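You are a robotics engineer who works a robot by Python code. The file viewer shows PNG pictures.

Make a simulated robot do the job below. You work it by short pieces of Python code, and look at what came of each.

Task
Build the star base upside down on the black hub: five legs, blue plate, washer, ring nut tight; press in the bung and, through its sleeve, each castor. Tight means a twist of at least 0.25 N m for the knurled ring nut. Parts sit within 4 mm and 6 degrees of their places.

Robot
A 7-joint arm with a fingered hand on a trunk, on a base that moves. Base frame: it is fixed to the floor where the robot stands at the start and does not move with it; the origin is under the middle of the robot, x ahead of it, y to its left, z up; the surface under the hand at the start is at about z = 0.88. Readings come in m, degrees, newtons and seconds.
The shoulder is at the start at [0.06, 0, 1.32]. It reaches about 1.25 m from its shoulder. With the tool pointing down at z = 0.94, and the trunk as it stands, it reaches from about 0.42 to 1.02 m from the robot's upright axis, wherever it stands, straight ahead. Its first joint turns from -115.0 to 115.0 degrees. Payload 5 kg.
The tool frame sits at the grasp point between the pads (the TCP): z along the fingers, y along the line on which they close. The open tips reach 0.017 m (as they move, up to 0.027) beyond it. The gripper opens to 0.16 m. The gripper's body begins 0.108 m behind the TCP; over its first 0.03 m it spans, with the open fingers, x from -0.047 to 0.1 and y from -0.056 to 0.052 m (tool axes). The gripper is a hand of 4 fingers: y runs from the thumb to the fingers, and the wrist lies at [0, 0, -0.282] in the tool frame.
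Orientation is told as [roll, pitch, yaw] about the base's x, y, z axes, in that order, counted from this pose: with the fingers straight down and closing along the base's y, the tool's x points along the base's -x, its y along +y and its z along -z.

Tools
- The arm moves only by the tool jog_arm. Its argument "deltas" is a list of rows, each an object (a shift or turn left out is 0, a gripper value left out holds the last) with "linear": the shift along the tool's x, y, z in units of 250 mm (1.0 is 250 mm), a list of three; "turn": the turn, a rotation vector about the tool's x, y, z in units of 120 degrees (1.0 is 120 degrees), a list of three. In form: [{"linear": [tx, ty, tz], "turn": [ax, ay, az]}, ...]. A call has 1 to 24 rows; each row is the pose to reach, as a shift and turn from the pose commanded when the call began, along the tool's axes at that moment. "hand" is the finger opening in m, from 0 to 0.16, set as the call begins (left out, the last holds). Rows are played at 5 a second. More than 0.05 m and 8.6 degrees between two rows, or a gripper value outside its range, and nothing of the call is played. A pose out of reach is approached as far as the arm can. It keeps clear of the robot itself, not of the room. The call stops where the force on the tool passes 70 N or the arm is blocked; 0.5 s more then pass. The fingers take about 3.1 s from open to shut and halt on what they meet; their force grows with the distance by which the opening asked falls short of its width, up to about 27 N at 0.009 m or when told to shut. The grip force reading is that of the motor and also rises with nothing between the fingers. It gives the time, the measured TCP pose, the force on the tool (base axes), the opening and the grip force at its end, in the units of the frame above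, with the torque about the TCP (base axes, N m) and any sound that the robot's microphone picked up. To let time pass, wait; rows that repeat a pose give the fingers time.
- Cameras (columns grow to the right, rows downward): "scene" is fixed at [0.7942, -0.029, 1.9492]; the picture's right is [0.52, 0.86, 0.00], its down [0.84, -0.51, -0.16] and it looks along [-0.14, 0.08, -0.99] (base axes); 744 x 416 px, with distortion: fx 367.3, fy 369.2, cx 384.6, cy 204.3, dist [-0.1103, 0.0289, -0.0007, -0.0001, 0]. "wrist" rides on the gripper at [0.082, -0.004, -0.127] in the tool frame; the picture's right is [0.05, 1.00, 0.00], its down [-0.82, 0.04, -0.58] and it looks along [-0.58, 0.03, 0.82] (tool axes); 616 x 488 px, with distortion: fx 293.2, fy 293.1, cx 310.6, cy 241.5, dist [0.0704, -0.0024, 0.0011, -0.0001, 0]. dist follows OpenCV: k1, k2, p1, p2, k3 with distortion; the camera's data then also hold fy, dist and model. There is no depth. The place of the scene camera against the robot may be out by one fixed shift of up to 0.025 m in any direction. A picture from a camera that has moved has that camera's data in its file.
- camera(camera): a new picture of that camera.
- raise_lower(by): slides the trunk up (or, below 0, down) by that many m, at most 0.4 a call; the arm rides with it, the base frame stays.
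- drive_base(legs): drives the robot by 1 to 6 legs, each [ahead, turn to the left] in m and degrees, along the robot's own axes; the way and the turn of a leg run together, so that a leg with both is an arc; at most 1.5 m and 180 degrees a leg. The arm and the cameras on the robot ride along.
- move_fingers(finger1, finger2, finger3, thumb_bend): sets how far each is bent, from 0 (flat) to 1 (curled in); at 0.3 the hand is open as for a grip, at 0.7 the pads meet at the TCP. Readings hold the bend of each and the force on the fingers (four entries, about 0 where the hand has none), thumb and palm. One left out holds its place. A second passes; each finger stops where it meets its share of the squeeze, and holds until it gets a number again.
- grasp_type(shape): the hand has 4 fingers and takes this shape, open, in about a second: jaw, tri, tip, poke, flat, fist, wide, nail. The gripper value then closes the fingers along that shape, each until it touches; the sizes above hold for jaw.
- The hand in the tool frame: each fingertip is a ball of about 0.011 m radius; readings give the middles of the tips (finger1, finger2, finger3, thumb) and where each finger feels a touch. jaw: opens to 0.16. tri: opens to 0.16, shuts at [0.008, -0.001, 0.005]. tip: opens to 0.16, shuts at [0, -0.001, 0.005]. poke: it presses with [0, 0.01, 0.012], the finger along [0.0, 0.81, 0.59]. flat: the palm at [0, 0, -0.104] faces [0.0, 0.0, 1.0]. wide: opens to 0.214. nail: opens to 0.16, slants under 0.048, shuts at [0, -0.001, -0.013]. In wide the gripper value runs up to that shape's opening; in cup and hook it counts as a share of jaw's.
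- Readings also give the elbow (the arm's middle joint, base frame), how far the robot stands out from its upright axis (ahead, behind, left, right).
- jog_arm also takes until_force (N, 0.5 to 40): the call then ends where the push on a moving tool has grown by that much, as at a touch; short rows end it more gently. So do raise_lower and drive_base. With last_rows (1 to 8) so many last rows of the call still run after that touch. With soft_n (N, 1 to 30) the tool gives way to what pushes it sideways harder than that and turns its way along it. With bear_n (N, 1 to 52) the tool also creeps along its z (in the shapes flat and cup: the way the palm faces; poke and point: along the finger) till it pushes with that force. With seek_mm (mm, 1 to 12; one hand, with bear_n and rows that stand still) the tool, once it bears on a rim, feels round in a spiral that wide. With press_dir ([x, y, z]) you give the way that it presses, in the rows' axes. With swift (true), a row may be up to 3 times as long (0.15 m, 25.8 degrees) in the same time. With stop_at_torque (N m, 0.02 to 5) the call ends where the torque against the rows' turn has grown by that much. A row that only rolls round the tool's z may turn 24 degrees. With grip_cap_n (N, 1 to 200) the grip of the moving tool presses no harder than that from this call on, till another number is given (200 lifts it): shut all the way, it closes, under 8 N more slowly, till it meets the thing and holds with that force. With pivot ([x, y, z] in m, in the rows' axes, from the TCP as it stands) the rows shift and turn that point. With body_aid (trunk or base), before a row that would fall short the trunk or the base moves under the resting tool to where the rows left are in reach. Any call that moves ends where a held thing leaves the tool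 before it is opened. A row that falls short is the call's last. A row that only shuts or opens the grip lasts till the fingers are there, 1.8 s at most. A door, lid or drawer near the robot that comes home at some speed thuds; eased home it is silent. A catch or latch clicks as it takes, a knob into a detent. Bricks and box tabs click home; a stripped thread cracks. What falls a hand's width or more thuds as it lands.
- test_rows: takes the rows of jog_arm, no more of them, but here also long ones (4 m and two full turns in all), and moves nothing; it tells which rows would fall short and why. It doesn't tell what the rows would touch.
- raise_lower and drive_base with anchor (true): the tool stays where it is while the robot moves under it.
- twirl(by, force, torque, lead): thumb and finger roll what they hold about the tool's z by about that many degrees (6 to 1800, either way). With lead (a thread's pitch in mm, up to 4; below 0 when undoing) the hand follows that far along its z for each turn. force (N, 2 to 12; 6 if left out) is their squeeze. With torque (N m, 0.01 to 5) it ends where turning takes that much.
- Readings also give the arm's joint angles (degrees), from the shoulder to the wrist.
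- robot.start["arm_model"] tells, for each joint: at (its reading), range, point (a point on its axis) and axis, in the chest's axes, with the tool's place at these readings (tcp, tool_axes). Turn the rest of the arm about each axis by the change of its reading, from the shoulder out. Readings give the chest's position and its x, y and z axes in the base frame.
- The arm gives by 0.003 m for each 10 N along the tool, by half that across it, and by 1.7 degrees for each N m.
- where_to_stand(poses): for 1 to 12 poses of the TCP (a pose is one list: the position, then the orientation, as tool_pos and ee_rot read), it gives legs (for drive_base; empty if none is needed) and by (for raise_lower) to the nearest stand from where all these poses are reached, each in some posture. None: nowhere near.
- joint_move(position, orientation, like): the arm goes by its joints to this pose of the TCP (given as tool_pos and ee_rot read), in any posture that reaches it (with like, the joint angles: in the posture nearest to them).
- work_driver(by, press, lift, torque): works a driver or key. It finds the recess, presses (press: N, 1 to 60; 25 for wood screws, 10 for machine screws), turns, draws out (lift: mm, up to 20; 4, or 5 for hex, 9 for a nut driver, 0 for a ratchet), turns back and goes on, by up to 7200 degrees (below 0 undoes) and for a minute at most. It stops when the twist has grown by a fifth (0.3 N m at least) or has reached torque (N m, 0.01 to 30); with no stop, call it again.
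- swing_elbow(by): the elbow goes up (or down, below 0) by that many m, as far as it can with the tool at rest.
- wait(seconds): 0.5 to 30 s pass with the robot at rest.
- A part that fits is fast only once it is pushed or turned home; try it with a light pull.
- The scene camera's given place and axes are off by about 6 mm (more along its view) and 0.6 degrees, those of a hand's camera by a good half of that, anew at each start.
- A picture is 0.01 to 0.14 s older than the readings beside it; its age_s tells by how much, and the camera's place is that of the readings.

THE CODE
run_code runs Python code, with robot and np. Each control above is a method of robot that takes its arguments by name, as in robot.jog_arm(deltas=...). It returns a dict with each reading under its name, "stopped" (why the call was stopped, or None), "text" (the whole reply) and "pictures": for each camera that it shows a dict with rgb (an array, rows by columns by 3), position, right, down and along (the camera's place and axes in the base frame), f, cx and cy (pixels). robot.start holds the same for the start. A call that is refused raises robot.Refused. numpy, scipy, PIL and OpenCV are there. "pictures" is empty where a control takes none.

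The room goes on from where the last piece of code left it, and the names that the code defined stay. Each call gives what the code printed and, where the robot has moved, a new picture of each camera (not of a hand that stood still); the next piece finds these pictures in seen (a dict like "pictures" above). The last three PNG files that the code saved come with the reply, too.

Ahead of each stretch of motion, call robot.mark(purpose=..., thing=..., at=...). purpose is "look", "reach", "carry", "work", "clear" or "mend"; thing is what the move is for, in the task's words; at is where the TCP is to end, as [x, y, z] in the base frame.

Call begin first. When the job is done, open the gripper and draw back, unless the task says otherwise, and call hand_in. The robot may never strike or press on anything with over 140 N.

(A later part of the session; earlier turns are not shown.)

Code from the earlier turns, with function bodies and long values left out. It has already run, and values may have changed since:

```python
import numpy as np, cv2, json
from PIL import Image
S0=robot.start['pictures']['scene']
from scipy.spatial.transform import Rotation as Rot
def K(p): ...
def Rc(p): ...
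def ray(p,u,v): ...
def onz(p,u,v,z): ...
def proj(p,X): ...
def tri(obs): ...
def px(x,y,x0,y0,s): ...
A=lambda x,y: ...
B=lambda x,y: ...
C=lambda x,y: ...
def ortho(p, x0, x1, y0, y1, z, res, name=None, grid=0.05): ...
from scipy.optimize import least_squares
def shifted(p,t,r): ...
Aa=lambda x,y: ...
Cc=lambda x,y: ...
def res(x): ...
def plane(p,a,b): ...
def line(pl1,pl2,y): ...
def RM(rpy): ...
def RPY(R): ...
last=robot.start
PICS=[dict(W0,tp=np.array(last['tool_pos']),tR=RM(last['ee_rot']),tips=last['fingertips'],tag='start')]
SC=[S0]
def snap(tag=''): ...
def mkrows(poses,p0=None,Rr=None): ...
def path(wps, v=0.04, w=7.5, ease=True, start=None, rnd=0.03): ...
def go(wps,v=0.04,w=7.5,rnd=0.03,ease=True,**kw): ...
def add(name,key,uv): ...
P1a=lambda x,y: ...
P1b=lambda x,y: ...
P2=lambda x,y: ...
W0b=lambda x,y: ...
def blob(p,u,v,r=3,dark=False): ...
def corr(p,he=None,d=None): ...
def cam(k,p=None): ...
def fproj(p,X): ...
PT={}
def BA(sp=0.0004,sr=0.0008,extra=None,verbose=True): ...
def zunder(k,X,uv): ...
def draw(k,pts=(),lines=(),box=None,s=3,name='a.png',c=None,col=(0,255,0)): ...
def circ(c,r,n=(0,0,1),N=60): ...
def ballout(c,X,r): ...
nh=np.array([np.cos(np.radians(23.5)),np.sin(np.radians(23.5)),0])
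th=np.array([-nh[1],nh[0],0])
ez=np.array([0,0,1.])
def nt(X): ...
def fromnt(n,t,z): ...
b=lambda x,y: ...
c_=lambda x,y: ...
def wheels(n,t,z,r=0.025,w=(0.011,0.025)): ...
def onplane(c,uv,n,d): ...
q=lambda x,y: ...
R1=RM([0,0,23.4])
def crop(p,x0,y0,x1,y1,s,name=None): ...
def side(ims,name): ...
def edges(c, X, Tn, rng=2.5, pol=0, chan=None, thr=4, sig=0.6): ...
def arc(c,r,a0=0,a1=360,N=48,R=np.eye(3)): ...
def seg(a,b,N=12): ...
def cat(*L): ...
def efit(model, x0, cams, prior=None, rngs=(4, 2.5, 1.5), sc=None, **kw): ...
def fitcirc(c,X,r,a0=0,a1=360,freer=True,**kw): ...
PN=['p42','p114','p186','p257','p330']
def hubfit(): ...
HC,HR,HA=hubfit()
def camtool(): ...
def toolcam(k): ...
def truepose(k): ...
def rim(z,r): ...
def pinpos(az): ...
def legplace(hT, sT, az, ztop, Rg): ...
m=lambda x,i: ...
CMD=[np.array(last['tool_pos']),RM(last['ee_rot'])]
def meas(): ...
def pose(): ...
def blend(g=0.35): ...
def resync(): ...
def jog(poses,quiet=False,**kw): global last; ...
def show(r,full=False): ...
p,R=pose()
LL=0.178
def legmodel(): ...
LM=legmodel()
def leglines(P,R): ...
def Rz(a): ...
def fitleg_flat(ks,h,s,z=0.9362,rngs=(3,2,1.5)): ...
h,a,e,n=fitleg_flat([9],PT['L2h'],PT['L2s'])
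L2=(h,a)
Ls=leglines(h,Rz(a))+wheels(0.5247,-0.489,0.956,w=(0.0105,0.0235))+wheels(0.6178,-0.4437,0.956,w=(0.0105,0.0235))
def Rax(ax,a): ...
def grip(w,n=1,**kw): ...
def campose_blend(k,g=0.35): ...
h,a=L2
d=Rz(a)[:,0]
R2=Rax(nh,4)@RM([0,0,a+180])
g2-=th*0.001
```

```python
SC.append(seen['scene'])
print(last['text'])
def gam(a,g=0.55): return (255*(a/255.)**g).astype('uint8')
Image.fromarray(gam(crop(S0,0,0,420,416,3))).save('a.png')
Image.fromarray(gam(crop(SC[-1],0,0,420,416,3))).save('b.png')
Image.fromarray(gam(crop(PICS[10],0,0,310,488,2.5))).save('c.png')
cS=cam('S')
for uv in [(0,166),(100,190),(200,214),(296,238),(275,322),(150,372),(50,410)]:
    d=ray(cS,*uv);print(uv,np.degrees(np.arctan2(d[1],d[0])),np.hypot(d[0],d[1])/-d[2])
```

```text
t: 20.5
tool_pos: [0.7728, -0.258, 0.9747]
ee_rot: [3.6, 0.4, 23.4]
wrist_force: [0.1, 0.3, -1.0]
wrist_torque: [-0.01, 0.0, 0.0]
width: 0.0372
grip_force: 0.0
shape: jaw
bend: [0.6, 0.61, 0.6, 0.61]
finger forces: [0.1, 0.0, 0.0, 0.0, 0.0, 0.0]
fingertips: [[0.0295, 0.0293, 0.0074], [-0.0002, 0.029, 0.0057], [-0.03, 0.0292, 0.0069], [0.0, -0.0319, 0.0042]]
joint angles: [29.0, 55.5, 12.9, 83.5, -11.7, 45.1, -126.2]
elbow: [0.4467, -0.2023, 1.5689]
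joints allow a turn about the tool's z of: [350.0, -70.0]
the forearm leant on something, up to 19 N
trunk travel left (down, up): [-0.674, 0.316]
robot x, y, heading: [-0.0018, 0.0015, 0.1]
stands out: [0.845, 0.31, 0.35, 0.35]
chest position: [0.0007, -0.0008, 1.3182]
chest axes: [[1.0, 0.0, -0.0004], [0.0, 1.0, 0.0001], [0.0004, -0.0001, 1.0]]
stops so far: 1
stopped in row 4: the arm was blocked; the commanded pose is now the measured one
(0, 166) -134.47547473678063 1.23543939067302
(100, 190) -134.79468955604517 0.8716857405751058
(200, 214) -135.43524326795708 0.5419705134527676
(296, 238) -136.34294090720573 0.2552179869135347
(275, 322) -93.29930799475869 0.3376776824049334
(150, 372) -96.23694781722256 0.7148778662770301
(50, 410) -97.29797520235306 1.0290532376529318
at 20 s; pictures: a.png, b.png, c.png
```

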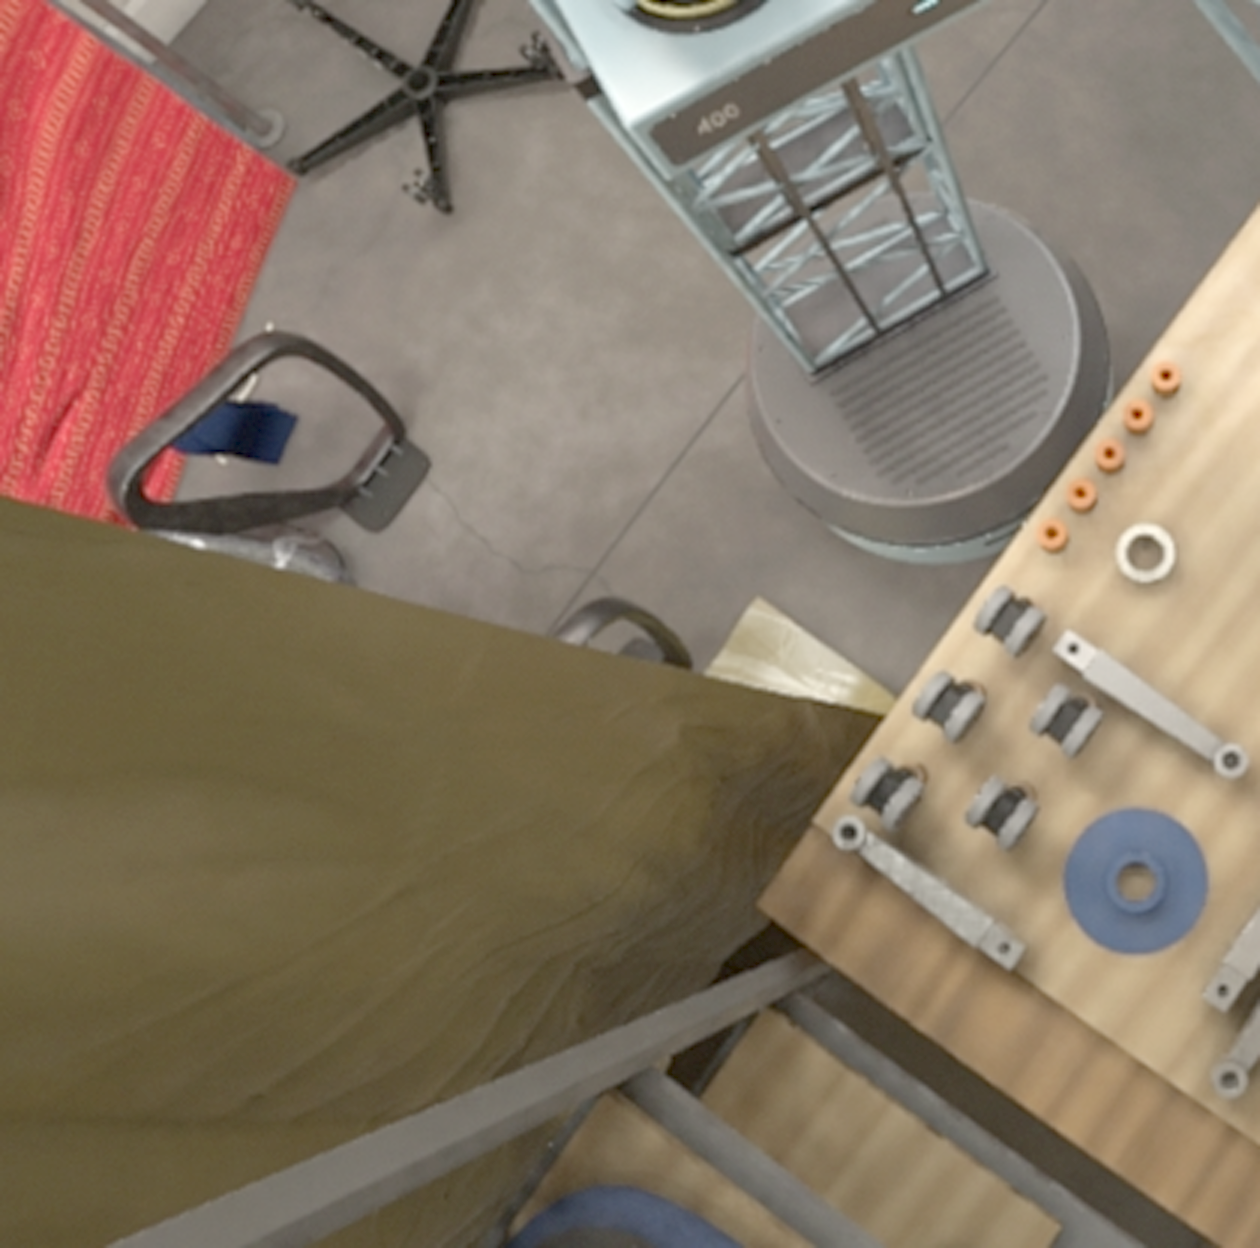

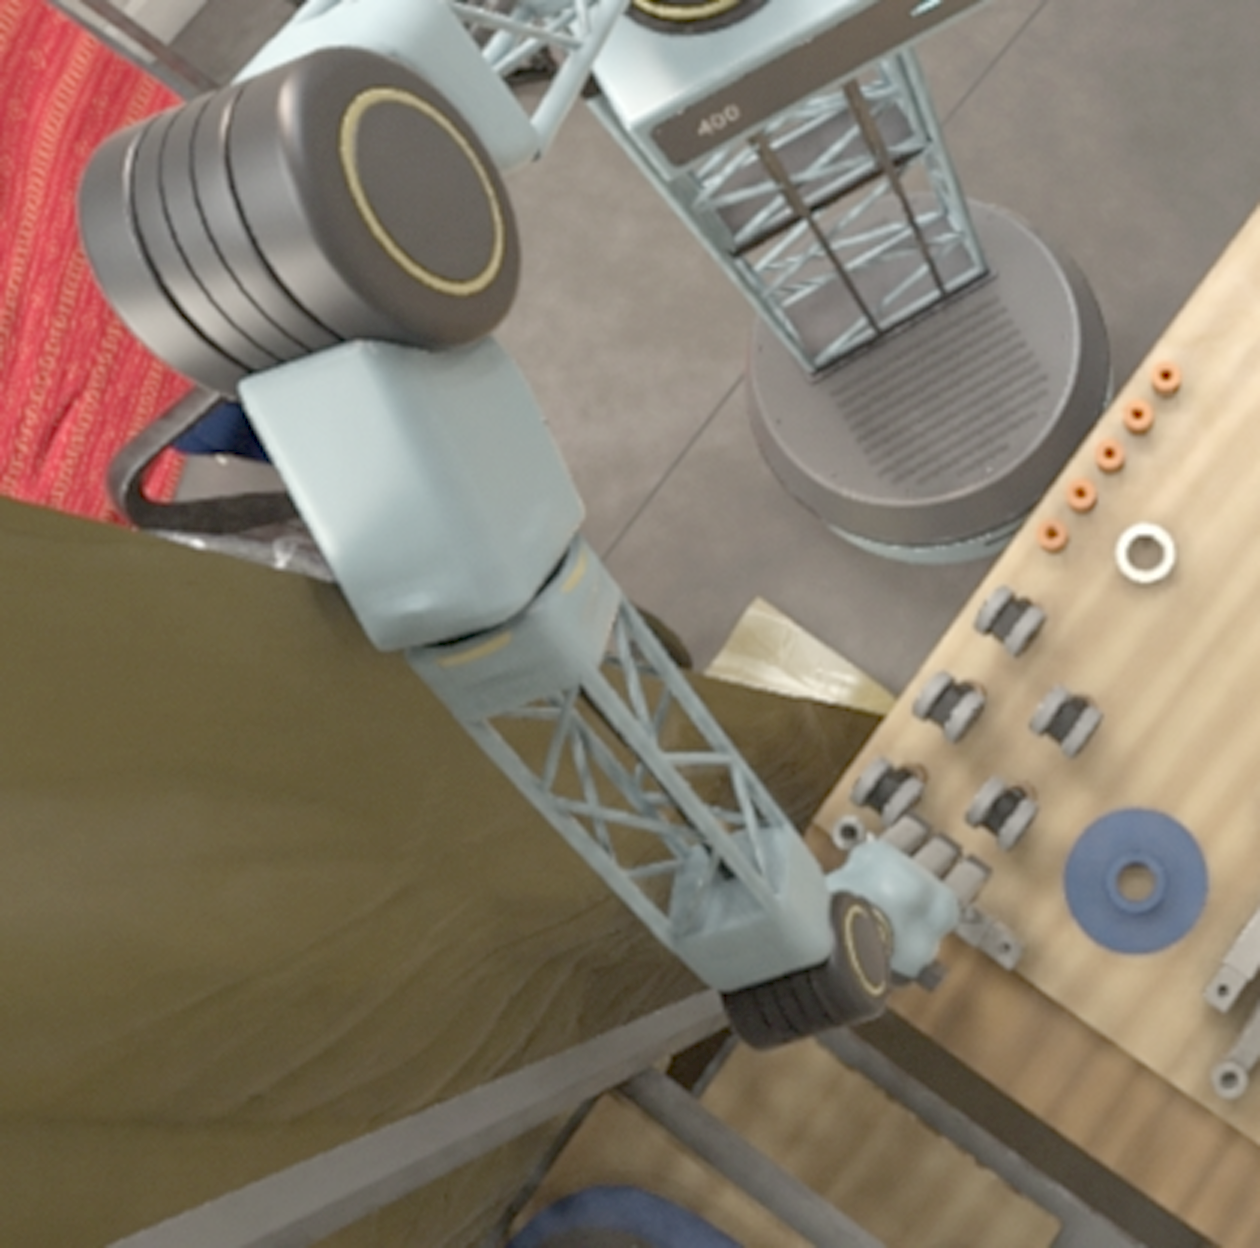

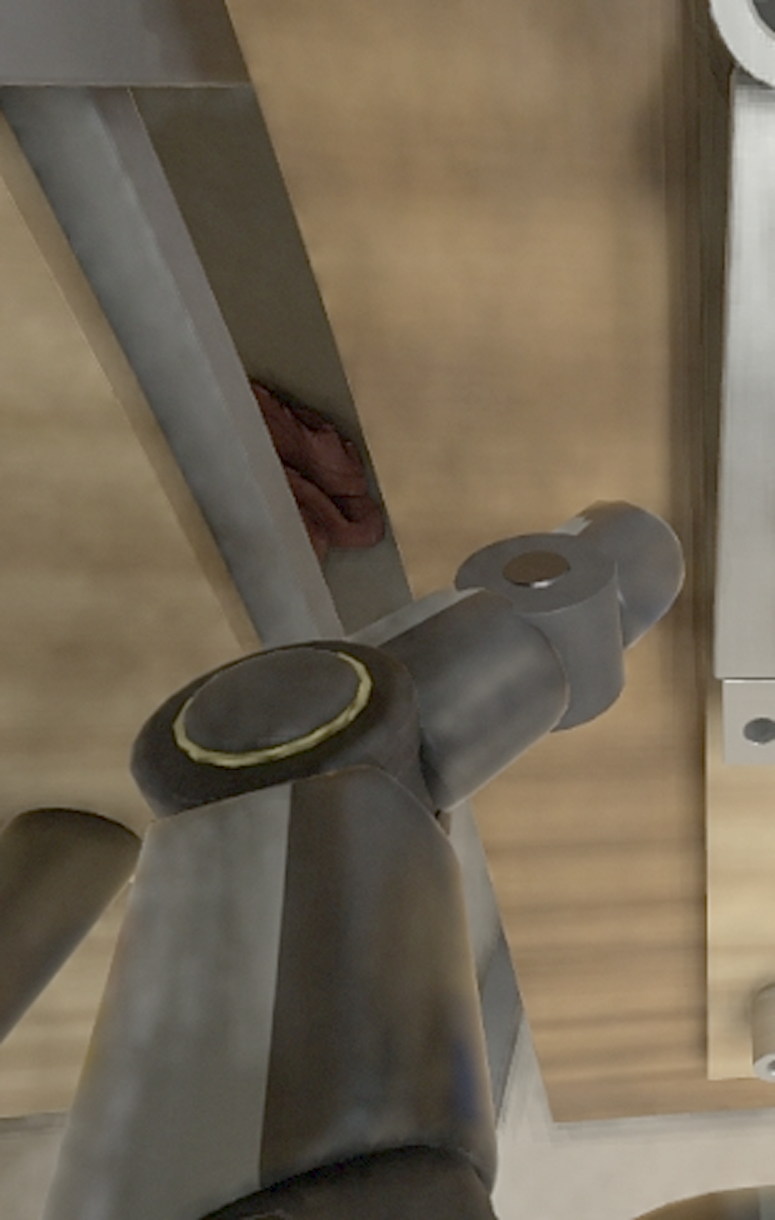

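```python
AM=robot.start['arm_model'];Q0=np.array(AM['at']);JP=np.array(AM['point']);JA=np.array(AM['axis']);JA=JA/np.linalg.norm(JA,axis=1)[:,None];RNG=np.array(AM['range'])
TC0=np.array(AM['tcp']);TR0=np.array(AM['tool_axes']).T
def FK(q,chest=None):
    ch=np.array(last['chest position']) if chest is None else chest
    R=np.eye(3);t=np.zeros(3);pts=[];axs=[]
    for i in range(7):
        pts.append(R@JP[i]+t+ch);axs.append(R@JA[i])
        M=Rot.from_rotvec(JA[i]*np.radians(q[i]-Q0[i])).as_matrix()
        t=t+R@(JP[i]-M@JP[i]);R=R@M
    return R@TC0+t+ch,R@TR0,np.array(pts),np.array(axs)
def swivel(pts):
    s,e,w=pts[1],pts[3],pts[5];u=(w-s)/np.linalg.norm(w-s);up=ez-u*u[2];up/=np.linalg.norm(up);lf=np.cross(up,u)
    return np.degrees(np.arctan2((e-s)@lf,(e-s)@up))
def IK(p,R,sw,q0=None,chest=None):
    q0=np.array(last['joint angles'] if q0 is None else q0,float)
    def res(q):
        a,b,pts,_=FK(q,chest);return np.r_[(a-p)*1000,Rot.from_matrix(b.T@R).as_rotvec(degrees=True)*3,(swivel(pts)-sw)*0.2]
    f=least_squares(res,np.clip(q0,RNG[:,0]+.01,RNG[:,1]-.01),bounds=(RNG[:,0],RNG[:,1]));return f.x,np.abs(f.fun[:6]).max()
q=last['joint angles'];a,b,pts,axs=FK(q);print(a,RPY(b),pts[3],pts[5],swivel(pts),axs[3])
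def edge_clear(pts,E=((0.54,-0.29),(0.48,-0.35))):
    S=np.linspace(0,1,30)[:,None];F=pts[3]+(pts[5]-pts[3])*S
    return [round(float(np.linalg.norm(F[:,:2]-e,axis=1).min()),3) for e in E]
print(edge_clear(pts))
for sw in(0,15,25,35):
    qq,e=IK(g2,R2,sw);pts=FK(qq)[2];print(sw,qq.round(1),round(e,2),pts[3],edge_clear(pts))
for q in ([-15.3,31.2,7.9,97.8,-5.2,51.3,-64.7],[8.8,39.7,11.4,104.8,-12.3,36.7,-103.0],[-19.1,63.5,13.1,73.9,-16.6,44.4,-94.8],[27.9,49.7,12.2,87.0,-13.3,45.0,-123.9]): print(swivel(FK(q)[2]),edge_clear(FK(q)[2]))
cS=cam('S');print(onz(cS,258,307,0),nt(onz(cS,258,307,0)),nt(onz(cS,240,325,0)),nt(onz(cS,170,405,0)))
```

```text
[ 0.7738 -0.2587  0.9752] [ 3.6219  0.3066 23.3655] [ 0.4459 -0.2036  1.5664] [ 0.7822 -0.2745  1.2564] -10.643235561855917 [0.362  0.9138 0.1841]
[0.065, 0.136]
0 [  20.7   59.2   -0.    82.4    4.3   41.3 -137.8] 0.0 [ 0.4821 -0.1607  1.537 ] [0.1, 0.178]
15 [   9.9   60.6  -17.1   82.4   26.1   44.  -152.4] 0.0 [ 0.5067 -0.0917  1.5274] [0.147, 0.23]
25 [   3.2   63.   -28.    82.4   39.    47.7 -160.4] 0.0 [ 0.5208 -0.0475  1.5108] [0.171, 0.255]
35 [  -2.6   66.5  -38.2   82.4   50.4   52.5 -166.7] 0.0 [ 0.5325 -0.0062  1.4864] [0.188, 0.273]
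-4.185332199313517 [0.421, 0.453]
-7.259897489003419 [0.26, 0.311]
-11.823049517430704 [0.453, 0.511]
-9.28200190764656 [0.08, 0.151]
[ 0.6484 -0.7278  0.    ] [ 0.3045 -0.926   0.    ] [ 0.2819 -1.058   0.    ] [ 0.2231 -1.6216  0.    ]
at 20 s; pictures: none, as the robot has not moved
```

```python
q0=np.array(last['joint angles'])
for z in (0.975,1.0):
    pt=np.array([g2[0],g2[1],z])-th*0.003
    qq,e=IK(pt,R2,20)
    print(z,qq.round(1))
    for s in (0.25,0.5,0.75,1): a,b,_,_=FK(q0+(qq-q0)*s);print('  ',nt(a),RPY(b).round(1))
```

```text
0.975 [   5.9   57.6  -23.8   83.2   31.    49.  -155.5]
   [ 0.5955 -0.5368  0.9603] [ 5.5  2.2 23.4]
   [ 0.5914 -0.5344  0.9554] [ 6.2  2.8 23.3]
   [ 0.5952 -0.5381  0.9602] [ 5.7  2.1 23.3]
   [ 0.6077 -0.5466  0.975 ] [ 4.  -0.  23.7]
1.0 [   5.5   55.6  -24.5   83.5   30.2   50.6 -155. ]
   [ 0.5946 -0.538   0.9661] [ 5.3  2.4 23.4]
   [ 0.5903 -0.5361  0.9674] [ 5.9  3.1 23.4]
   [ 0.5945 -0.5394  0.9787] [ 5.5  2.3 23.4]
   [ 0.6077 -0.5466  1.    ] [ 4.  -0.  23.7]
at 20 s; pictures: none, as the robot has not moved
```

```python
def jmove(p,R,sw,**kw):
    global last
    qq,e=IK(p,R,sw); assert e<1.0,e
    r=robot.joint_move(position=[float(a) for a in p],orientation=[float(a) for a in RPY(R)],like=[float(a) for a in qq]); last=r
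    CMD[0],CMD[1]=np.array(p,float),R; e=meas()[0]-CMD[0]
    if r.get('stopped'): resync()
    else: blend(0.35)
    show(r); print('   err mm',np.round(e*1000,1),'swivel',swivel(FK(r['joint angles'])[2])); return r
robot.mark(purpose='mend',thing='leg',at=[g2[0],g2[1],0.975])
r=jmove(np.array([g2[0],g2[1],0.98])-th*0.003,R2,5)
if not r['stopped']:
    r=jmove(np.array([g2[0],g2[1],0.975])-th*0.003,R2,20)
```

```text
t=22.0 tool_pos=[0.776, -0.2597, 0.9798] ee_rot=[4.2, -0.1, 23.5] wrist_force=[-0.2, 0.1, 0.0] wrist_torque=[-0.02, 0.0, -0.01] width=0.0372 grip_force=0.1 finger forces=[0.1, 0.0, 0.0, 0.0, 0.0, 0.1] STOP: None
   ['joint angles: [18.7, 54.8, -3.6, 83.0, 8.5, 45.5, -140.4]', 'stops so far: 1']
   err mm [ 0.8 -0.8 -0.2] swivel 2.9418956311102504
t=23.4 tool_pos=[0.7756, -0.2595, 0.9748] ee_rot=[3.9, 0.1, 23.5] wrist_force=[-0.6, -0.2, -0.4] wrist_torque=[-0.01, 0.0, 0.01] width=0.0372 grip_force=0.0 finger forces=[0.0, 0.1, 0.0, 0.1, 0.0, 0.0] STOP: None
   ['joint angles: [8.0, 57.0, -20.3, 82.9, 27.0, 48.0, -152.7]', 'stops so far: 1']
   err mm [ 0.4 -0.6 -0.2] swivel 16.964932502597556
at 23 s; pictures: scene, wrist
```

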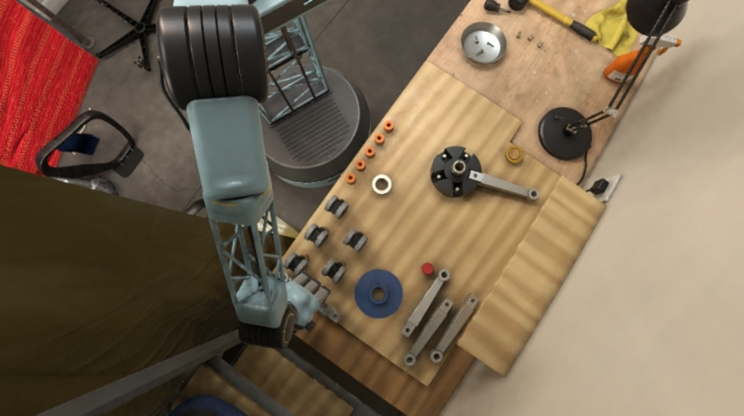

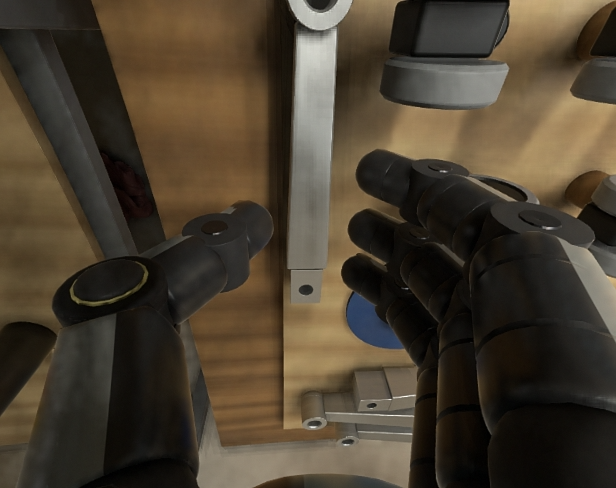

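```python
snap('hover2b');k=len(PICS)-1
h,a,e,n=fitleg_flat([k],L2[0],L2[0]+Rz(L2[1])[:,0]*LL);print(nt(h),a,e,n,truepose(k)[0],CMD[0]);campose_blend(k,0.6)
g2=h+Rz(a)[:,0]*0.080; g2[2]=0.922; g2-=th*0.0005
robot.mark(purpose='reach',thing='leg',at=list(g2))
r=go([(g2,R2)],v=0.012,until_force=6)
print(swivel(FK(r['joint angles'])[2]))
snap('at leg2')
```

```text
pic 11 hover2b
[ 0.6872 -0.5444  0.9362] -156.71062800863027 0.24802605531590605 [66] [ 0.7759 -0.2596  0.9748] [ 0.7754 -0.2591  0.9749]
t=26.0 tool_pos=[0.7742, -0.2572, 0.922] ee_rot=[4.1, 0.0, 23.8] wrist_force=[0.8, 0.4, -0.4] wrist_torque=[-0.02, 0.05, 0.02] width=0.0372 grip_force=0.0 finger forces=[0.0, 0.1, 0.0, 0.0, 0.1, 0.1] STOP: None
   ['joint angles: [8.8, 61.1, -19.1, 82.1, 28.5, 44.8, -154.0]', "joints allow a turn about the tool's z of: [350.0, -70.0]", 'stops so far: 1']
   err mm [0.2 0.1 0. ]
16.829931623548447
pic 12 at leg2
at 26 s; pictures: scene, wrist
```

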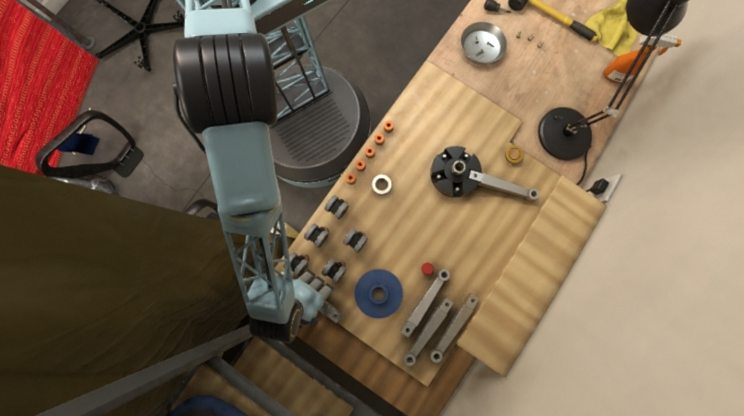

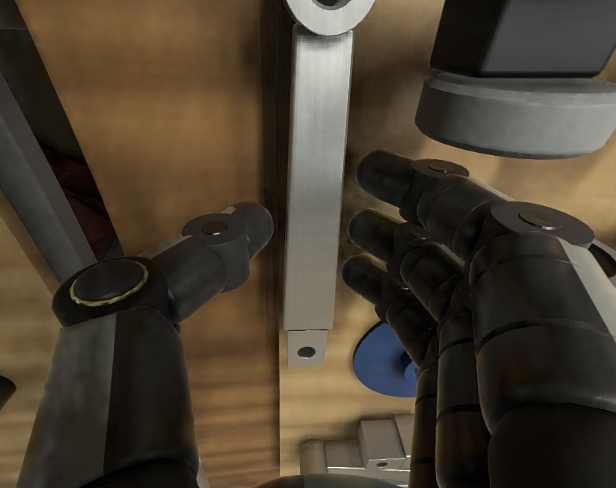

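```python
r=grip(0.0)
p,R=pose()
robot.mark(purpose='carry',thing='leg',at=list(fromnt(0.655,-0.225,0.97)))
r=go([(p+[0,0,0.115],R),(fromnt(0.655,-0.25,1.04),R),(fromnt(0.655,-0.225,0.97),R)],v=0.04,rnd=0.035)
print(r['fingertips'],swivel(FK(r['joint angles'])[2]))
snap('leg2 held');k=len(PICS)-1
def fitleg_hand(k,P0,Rl0,rngs=(4,2.5,1.5),pri=(0.02,0.02,0.004,0.05,0.05,0.2)):
    def un(x): return P0+x[:3],Rl0@Rot.from_rotvec(x[3:]).as_matrix()
    def m(x,i): P,R=un(x);return P+LM[0]@R.T,LM[1]@R.T
    x,e,n=efit(m,np.zeros(6),[toolcam(k)],prior=np.array(pri)/3,rngs=rngs,sc=[1e-3]*3+[1e-2]*3);print('inhand',np.round(x[:3]*1000,1),np.degrees(x[3:]).round(2),e,n);return un(x)
p12,R12=truepose(12)
h,a,e,n=fitleg_flat([12],h,h+Rz(a)[:,0]*LL);print(nt(h),a,e,n)
Pl,Rl=fitleg_hand(k,R12.T@(h-p12),R12.T@Rz(a));print(Pl)
draw(k,c=toolcam(k),lines=leglines(Pl,Rl),box=(200,0,450,420),s=3);
```

```text
t=28.0 tool_pos=[0.7744, -0.2573, 0.9225] ee_rot=[4.1, 0.0, 23.7] wrist_force=[0.2, 0.4, 0.8] wrist_torque=[0.02, -0.03, 0.02] width=0.0216 grip_force=27.1 finger forces=[9.4, 7.2, 8.6, 0.1, 25.1, 0.0] STOP: None
   ['mean force: [-0.05, 0.2, 0.1]', 'touch: [[0.0309, 0.0124, 0.0059], [-0.0001, 0.0121, 0.0052], [-0.0311, 0.0124, 0.0049], [-0.0003, -0.0141, 0.0041]]', 'joint angles: [8.8, 61.0, -19.1, 82.1, 28.5, 44.9, -154.0]', "joints allow a turn about the tool's z of: [350.0, -70.0]", 'stops so far: 1']
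   err mm [ 0.3 -0.   0.5]
   tips [[0.0302, 0.0184, 0.0062], [0.0006, 0.021, 0.006], [-0.0302, 0.0207, 0.0056], [-0.0001, -0.023, 0.004]]
t=31.3 tool_pos=[0.6887, 0.0565, 0.971] ee_rot=[4.0, 0.1, 23.8] wrist_force=[-0.3, 0.3, -2.3] wrist_torque=[-0.02, 0.02, 0.0] width=0.0216 grip_force=26.8 finger forces=[9.1, 7.7, 8.6, 0.1, 25.3, 0.1] STOP: None
   ['touch: [[0.0298, 0.0108, 0.0059], [-0.0002, 0.0122, 0.0054], [-0.0301, 0.0136, 0.0052], [0.0005, -0.0142, 0.0035]]', 'joint angles: [-16.5, 46.7, -17.0, 107.0, 30.7, 32.9, -136.0]', "joints allow a turn about the tool's z of: [340.0, -110.0]", 'stops so far: 1']
   err mm [-1.7  1.7  1. ]
[[0.0302, 0.0184, 0.0062], [0.0003, 0.0204, 0.006], [-0.0302, 0.0207, 0.0056], [-0.0001, -0.023, 0.004]] 12.34885217181419
pic 13 leg2 held
[ 0.6874 -0.5437  0.9362] -156.0748532612299 0.3059312877459435 [77]
inhand [ 0.2 -0.8 -0.1] [ 1.66  1.31 -0.51] 0.2784990798970594 [71]
[-0.0802  0.0008 -0.0148]
at 31 s; pictures: scene, wrist, a.png
```

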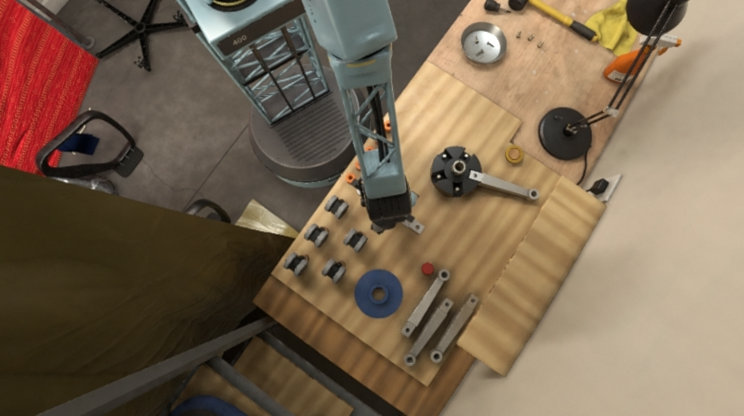

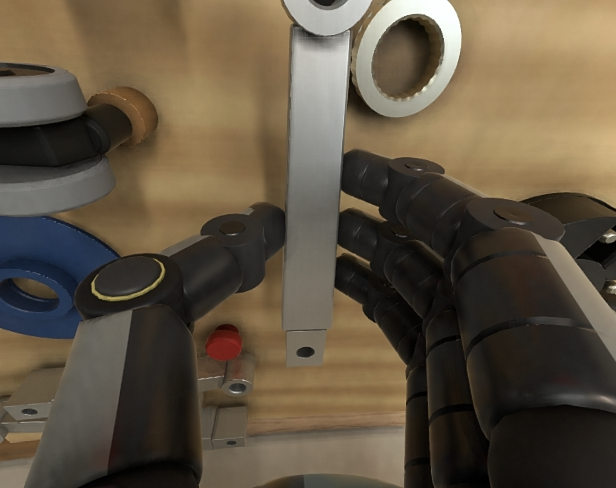

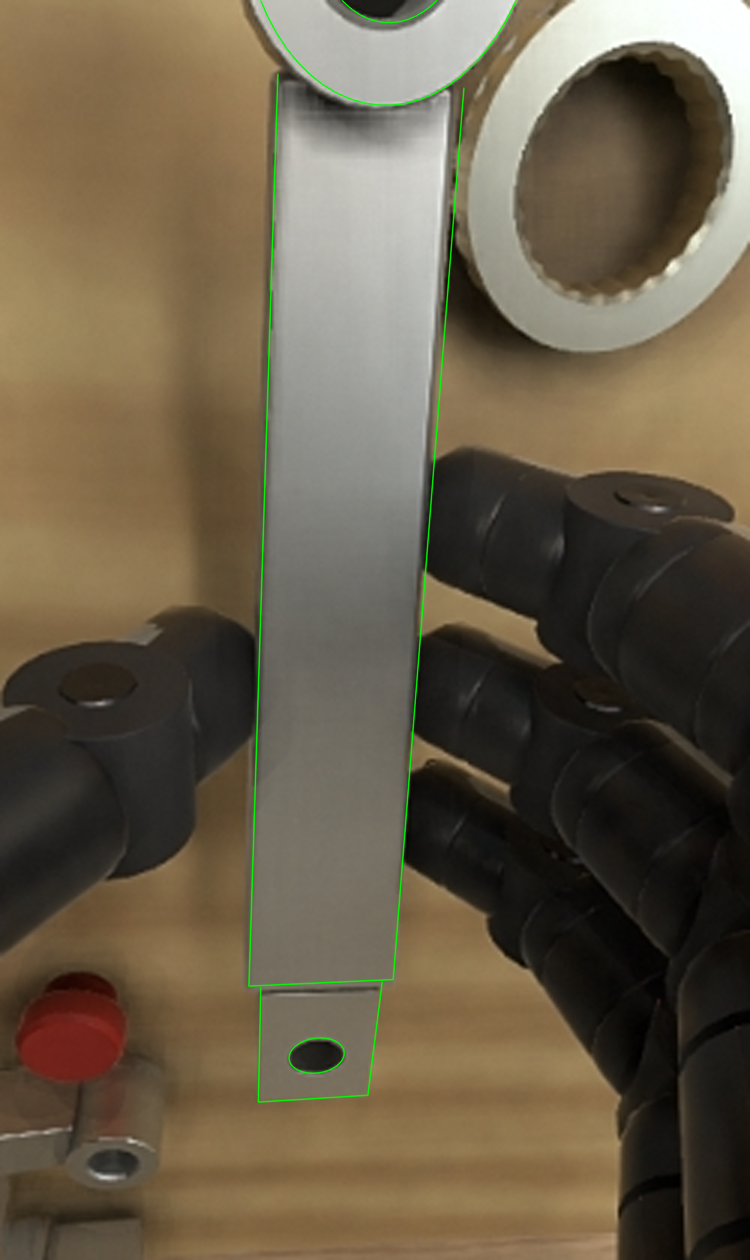

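```python
def legmodel(w1=0.0102):
    L=[arc([0,0,0],0.0058,N=20),arc([LL,0,-0.007],0.0152,-120,120,20),arc([LL,0,-0.007],0.0152,140,220,8),arc([LL,0,-0.007],0.0083,N=16),seg([-0.0146,-0.009,0],[-0.0146,0.009,0],6)]
    for s in(-1,1): L+=[seg([-0.012,s*0.012,0],[0.019,s*0.012,0],8),seg([0.026,s*0.0142,-0.001],[0.155,s*w1,-0.0128],16)]
    return cat(*L)
LM=legmodel()
P0,Rl0=R12.T@(h-p12),R12.T@Rz(a)
Pa,Ra=fitleg_hand(12,P0,Rl0);Pb,Rb=fitleg_hand(13,P0,Rl0)
Pl=P0+(Pb-Pa);Rl=Rb@Ra.T@Rl0;print(Pl,Rot.from_matrix(Rl0.T@Rl).as_rotvec(degrees=True))
def place(Pl,Rl,az,ztop):
    R=Rz(az)@Rl.T;P=pinpos(az);P[2]=ztop;return P-R@Pl,R
campose_blend(13,0.6)
p,R=pose()
robot.mark(purpose='work',thing='ring nut',at=list(fromnt(0.655,-0.166,0.926)))
r=go([(fromnt(0.655,-0.223,0.9265),R),(fromnt(0.655,-0.166,0.9265),R)],v=0.018,rnd=0.006)
pt,Rt=place(Pl,Rl,HA+144,0.982);print(pt,RPY(Rt))
robot.mark(purpose='carry',thing='leg',at=list(pt-[0,0,0.045]))
if not r['stopped']:
    r=go([(fromnt(0.653,-0.172,0.972),R),([0.565,0.205,0.985],Rt),(pt,Rt)],v=0.035,rnd=0.025)
    snap('over slot186');k=len(PICS)-1
```

```text
inhand [-0.  -0.1 -0.2] [ 0.04 -0.67 -0.05] 0.27691916756933405 [86]
inhand [-0.2 -0.7 -0.2] [-0.04 -0.85  0.03] 0.3398872055582493 [81]
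[-0.0804  0.001  -0.0148] [-0.079  -0.1804  0.0782]
t=33.2 tool_pos=[0.6655, 0.1083, 0.9272] ee_rot=[4.1, 0.0, 23.9] wrist_force=[-0.3, -1.4, -3.3] wrist_torque=[0.02, 0.02, -0.02] width=0.0216 grip_force=27.5 finger forces=[8.9, 7.9, 8.6, 0.0, 25.3, 0.0] STOP: None
   ['touch: [[0.0305, 0.0112, 0.0058], [0.0005, 0.0123, 0.0051], [-0.0302, 0.0129, 0.0047], [0.0006, -0.0145, 0.004]]', 'joint angles: [-19.9, 49.6, -14.6, 108.8, 34.0, 27.7, -134.6]', "joints allow a turn about the tool's z of: [330.0, -120.0]", 'stops so far: 1']
   err mm [-1.4 -0.6  0.7]
[0.5475 0.263  0.9669] [ 4.0012 -0.2269  5.5162]
t=35.4 tool_pos=[0.5479, 0.2614, 0.9655] ee_rot=[3.9, -0.1, 5.5] wrist_force=[-0.4, -0.4, -2.3] wrist_torque=[-0.01, -0.03, 0.02] width=0.0216 grip_force=27.1 finger forces=[8.8, 8.0, 8.5, 0.0, 25.0, 0.0] STOP: None
   ['touch: [[0.0301, 0.0112, 0.0061], [0.0001, 0.0116, 0.0046], [-0.0311, 0.0123, 0.0055], [0.0001, -0.0146, 0.0044]]', 'joint angles: [-40.8, 41.9, -17.2, 120.8, 42.5, 22.5, -107.5]', "joints allow a turn about the tool's z of: [300.0, -160.0]", 'stops so far: 1']
   err mm [ 0.4 -1.6 -1.4]
pic 14 over slot186
at 35 s; pictures: scene, wrist
```

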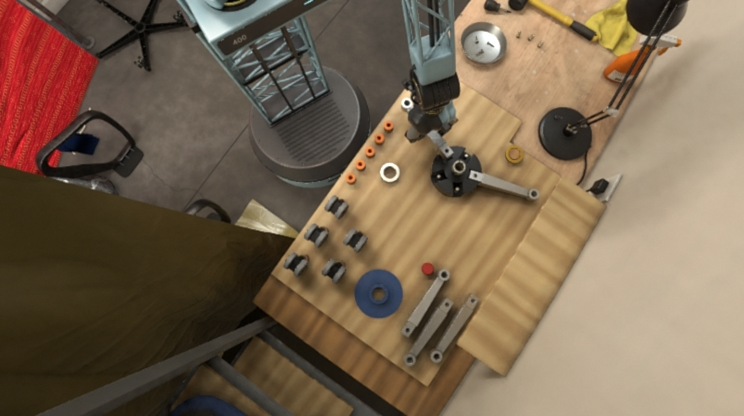

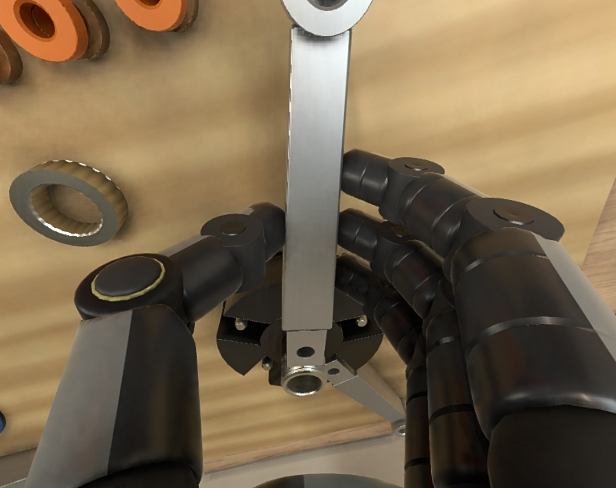

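```python
SC.append(seen['scene'])
k=14
draw(k,pts=[pinpos(HA+72*i) for i in range(5)]+[PT['hubtop']],lines=[circ([HC[0],HC[1],0.97],0.0165),circ([HC[0],HC[1],0.97],0.012)],box=(210,290,420,440),s=7)
crop(PICS[k],210,290,420,440,7,'b.png')
crop(PICS[k],0,0,220,110,6,'c.png')
Pb,Rb=fitleg_hand(14,P0,Rl0)
p,R=truepose(k);print(p,RPY(R),p+R@Pl,pinpos(HA+144))
```

```text
inhand [-0.3 -0.6 -0. ] [ 0.08 -0.9   0.15] 0.24996181452727198 [78]
[0.5489 0.2614 0.967 ] [ 3.8928 -0.1065  5.4786] [0.629  0.2691 0.9819] [0.6276 0.2706 0.9293]
at 35 s; pictures: a.png, b.png, c.png
```

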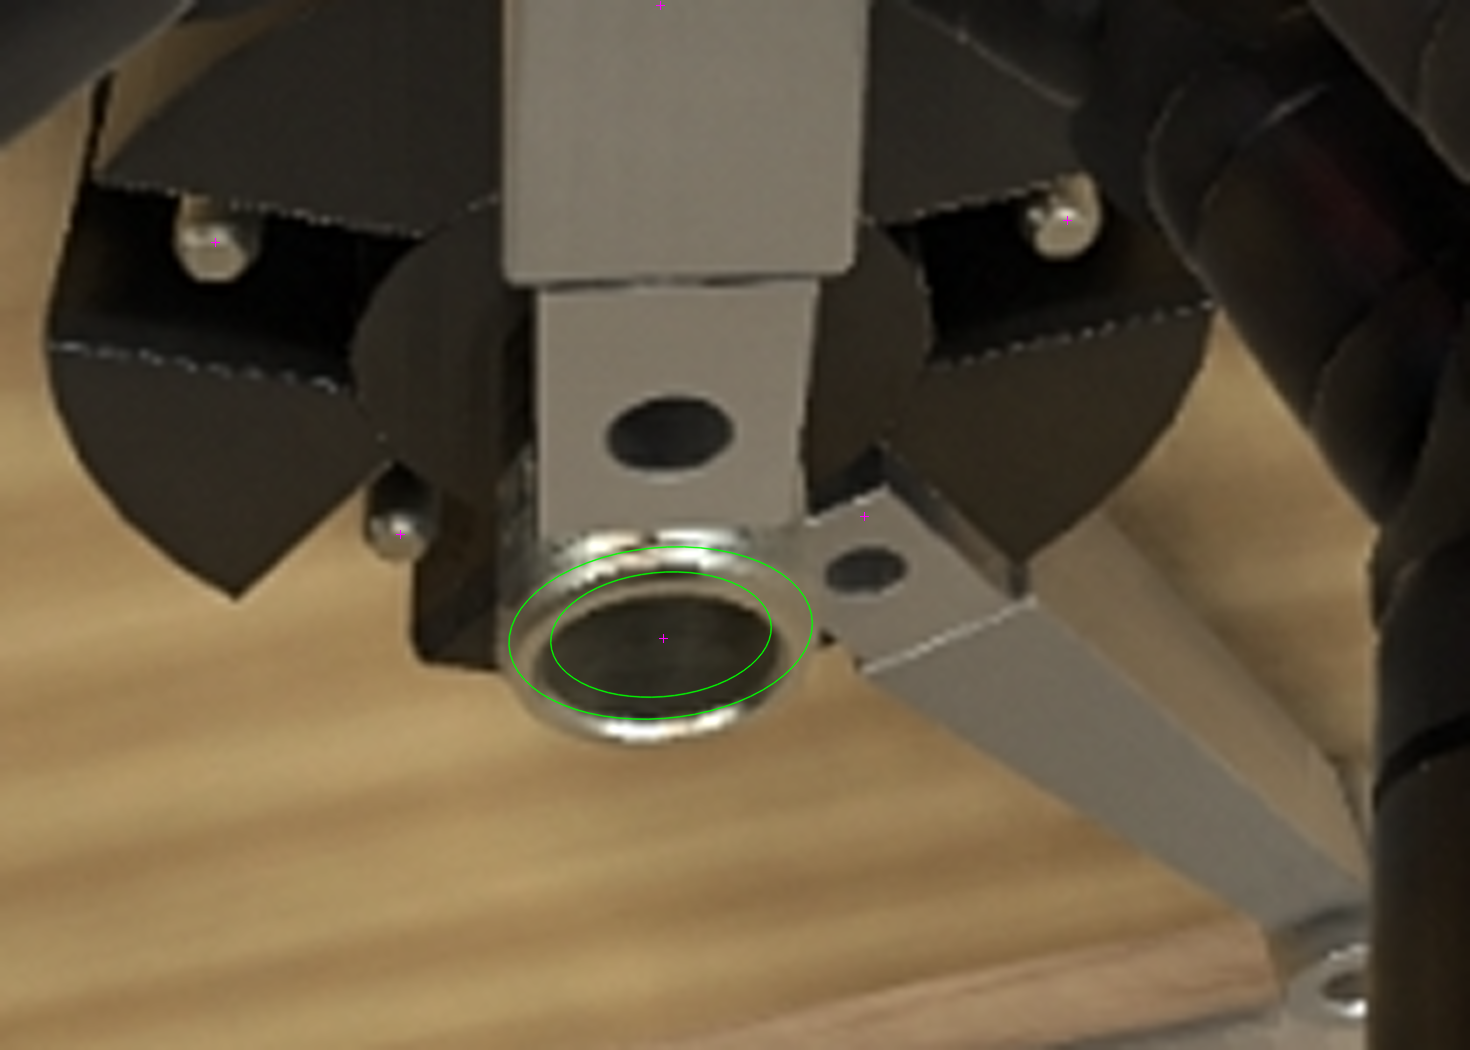

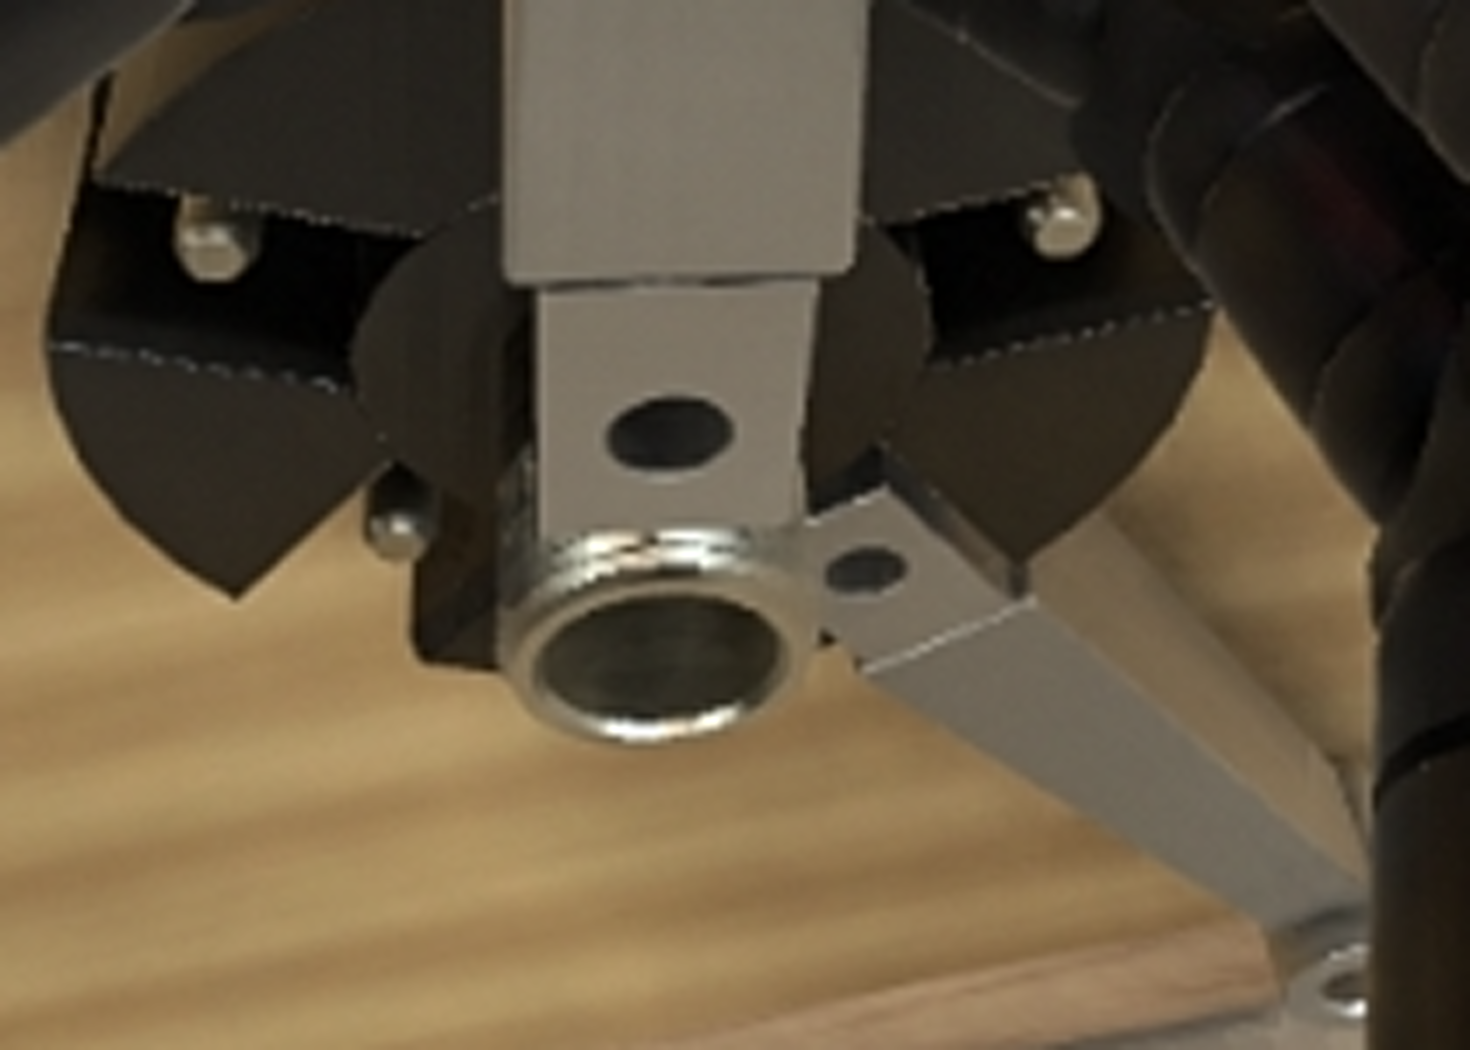

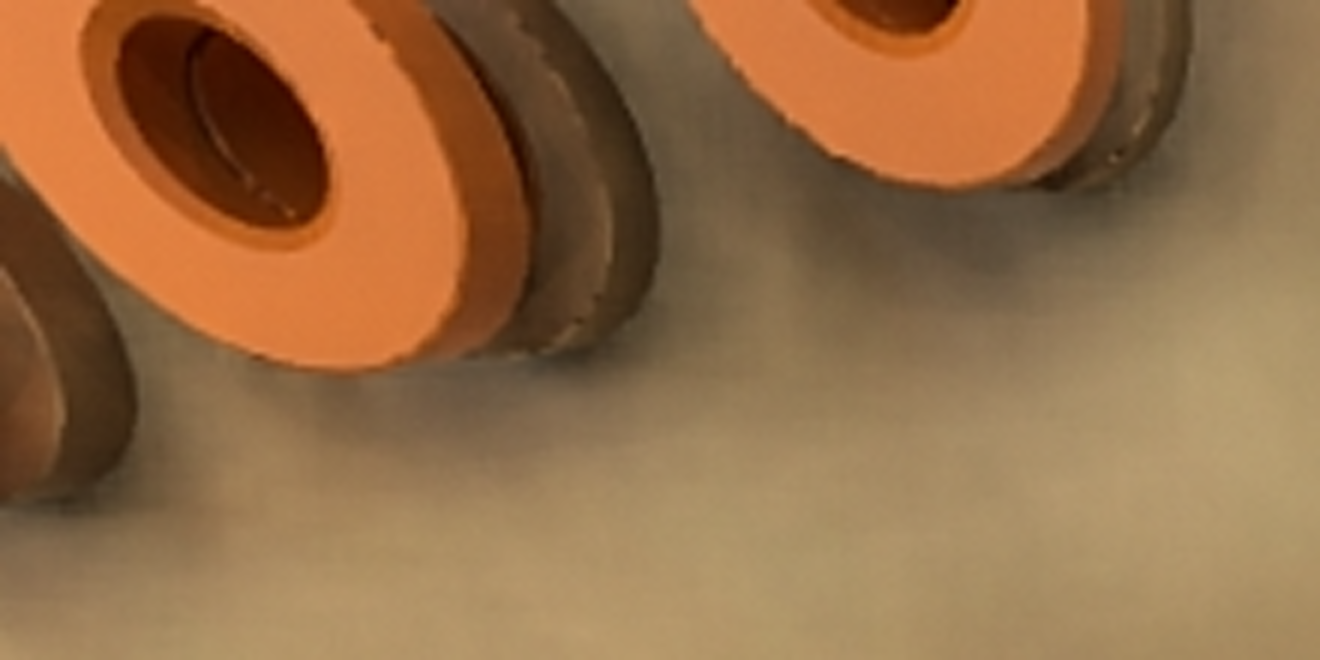

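```python
q=lambda x,y:px(x,y,210,290,7)
add('p257',14,q(213,260));add('p114',14,q(1063,236));add('p330',14,q(397,543));add('hubtop',14,q(657,658))
add('l42h',14,q(866,570))
q=lambda x,y:px(x,y,200,0,6)
add('l42h',8,q(748,229));add('p42',8,q(755,223))
q=lambda x,y:px(x,y,270,320,8)
add('L3h',9,q(754,375));add('L4s',9,q(350,502));add('L5s',9,q(593,673));add('L3h','S',A(884,780));add('L4s','S',A(899,959))
def extra(he,X):
    P=np.array([X[n] for n in PN]);c=P.mean(0);r=np.linalg.norm((P-c)[:,:2],axis=1)
    a=np.degrees(np.arctan2(P[:,1]-c[1],P[:,0]-c[0]))%360-72*np.arange(5)
    zh=np.array([X[n][2] for n in ['L1h','L3h','L4h','L5h']]);zs=np.array([X[n][2] for n in ['L1s','L3s','L4s','L5s']])
    return np.r_[(P[:,2]-c[2])/1e-4,(r-r.mean())/1e-4,(a-a.mean())/0.1,(X['hubtop'][:2]-c[:2])/1e-4,(zh-zh.mean())/3e-4,(zs-zs.mean())/3e-4]
BA(extra=extra,sp=0.0005,sr=0.001)
HC,HR,HA=hubfit();print(HC,HR,HA)
CT,CR=camtool();print(CT)
```

```text
0 rms 0.15 []
1 rms 0.17 []
2 rms 0.25 [('L1h', array([-0.1, -0.7])), ('L1c', array([-0. ,  0.7]))]
3 rms 0.15 []
5 rms 0.07 []
6 rms 0.03 []
8 rms 0.04 []
9 rms 0.08 []
14 rms 0.19 []
S rms 0.13 []
cost 30.82742729678911 he [ 0.0001  0.0001  0.0004 -0.0003  0.001   0.0034] [0.001  0.0014 0.0017 0.0015 0.0016 0.0013] 
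sc [ 0.0035 -0.0004 -0.0013 -0.0067 -0.0036 -0.008 ]
[[ 0.28 -0.28 -0.22 -0.22 -0.14  0.25]
 [-0.41 -0.24  0.36  0.36  1.39 -0.74]
 [ 0.14  0.7   0.41  0.54 -0.14  0.5 ]
 [ 0.58  0.15  0.04  0.35 -1.35 -0.34]
 [-0.16 -0.22 -0.23 -0.39  0.15  0.13]
 [ 0.13 -0.27 -0.01 -0.17 -0.08  0.  ]
 [-0.31  0.1   0.01  0.03  0.14  0.01]
 [ 0.06 -0.13 -0.05 -0.16 -0.05 -0.23]
 [-0.28  0.3  -0.28 -0.    0.16  0.29]]
L1h [ 0.6477 -0.0309  0.937 ] [1.  1.1 2.1]
L1s [0.8109 0.0392 0.9308] [1.  1.1 2.1]
L3s [0.9093 0.0874 0.9306] [1.1 1.2 2.1]
L4h [0.9798 0.05   0.937 ] [1.2 1.2 2.1]
L5h [1.0088 0.1152 0.937 ] [1.2 1.3 2.1]
hubtop [0.6827 0.2758 0.9719] [0.9 1.  2.1]
washer [0.73   0.4602 0.9071] [1.1 1.7 3.4]
p186 [0.629  0.2705 0.9308] [0.9 1.  2.1]
p114 [0.661  0.3252 0.9308] [0.9 0.9 2.1]
p42 [0.723  0.3116 0.9308] [0.9 1.  2.1]
p330 [0.7291 0.2485 0.9307] [0.9 1.  2.1]
p257 [0.671  0.2232 0.9308] [0.9 1.  2.1]
L5s [ 1.0821 -0.0466  0.9308] [1.3 1.4 2.1]
spot [1.0424 0.1881 0.8846] [1.7 1.3 2.4]
L1c [ 0.674  -0.0353  0.9364] [1.  1.1 2.1]
L1d [ 0.6625 -0.0092  0.9364] [1.  1.1 2.1]
L1a [ 0.6394 -0.0473  0.9369] [1.1 1.1 2.2]
L1b [ 0.63   -0.0258  0.9366] [1.  1.1 2.1]
l42h [0.7235 0.3113 0.9367] [0.9 1.  2.1]
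L3h [ 0.9802 -0.0756  0.9371] [1.3 1.4 2.1]
L4s [ 1.0517 -0.1123  0.9307] [1.4 1.4 2.1]
[0.6826 0.2758 0.9308] 0.05391465328729468 41.61582925672905
[ 0.0836 -0.0044 -0.1276]
at 35 s; pictures: none, as the robot has not moved
```

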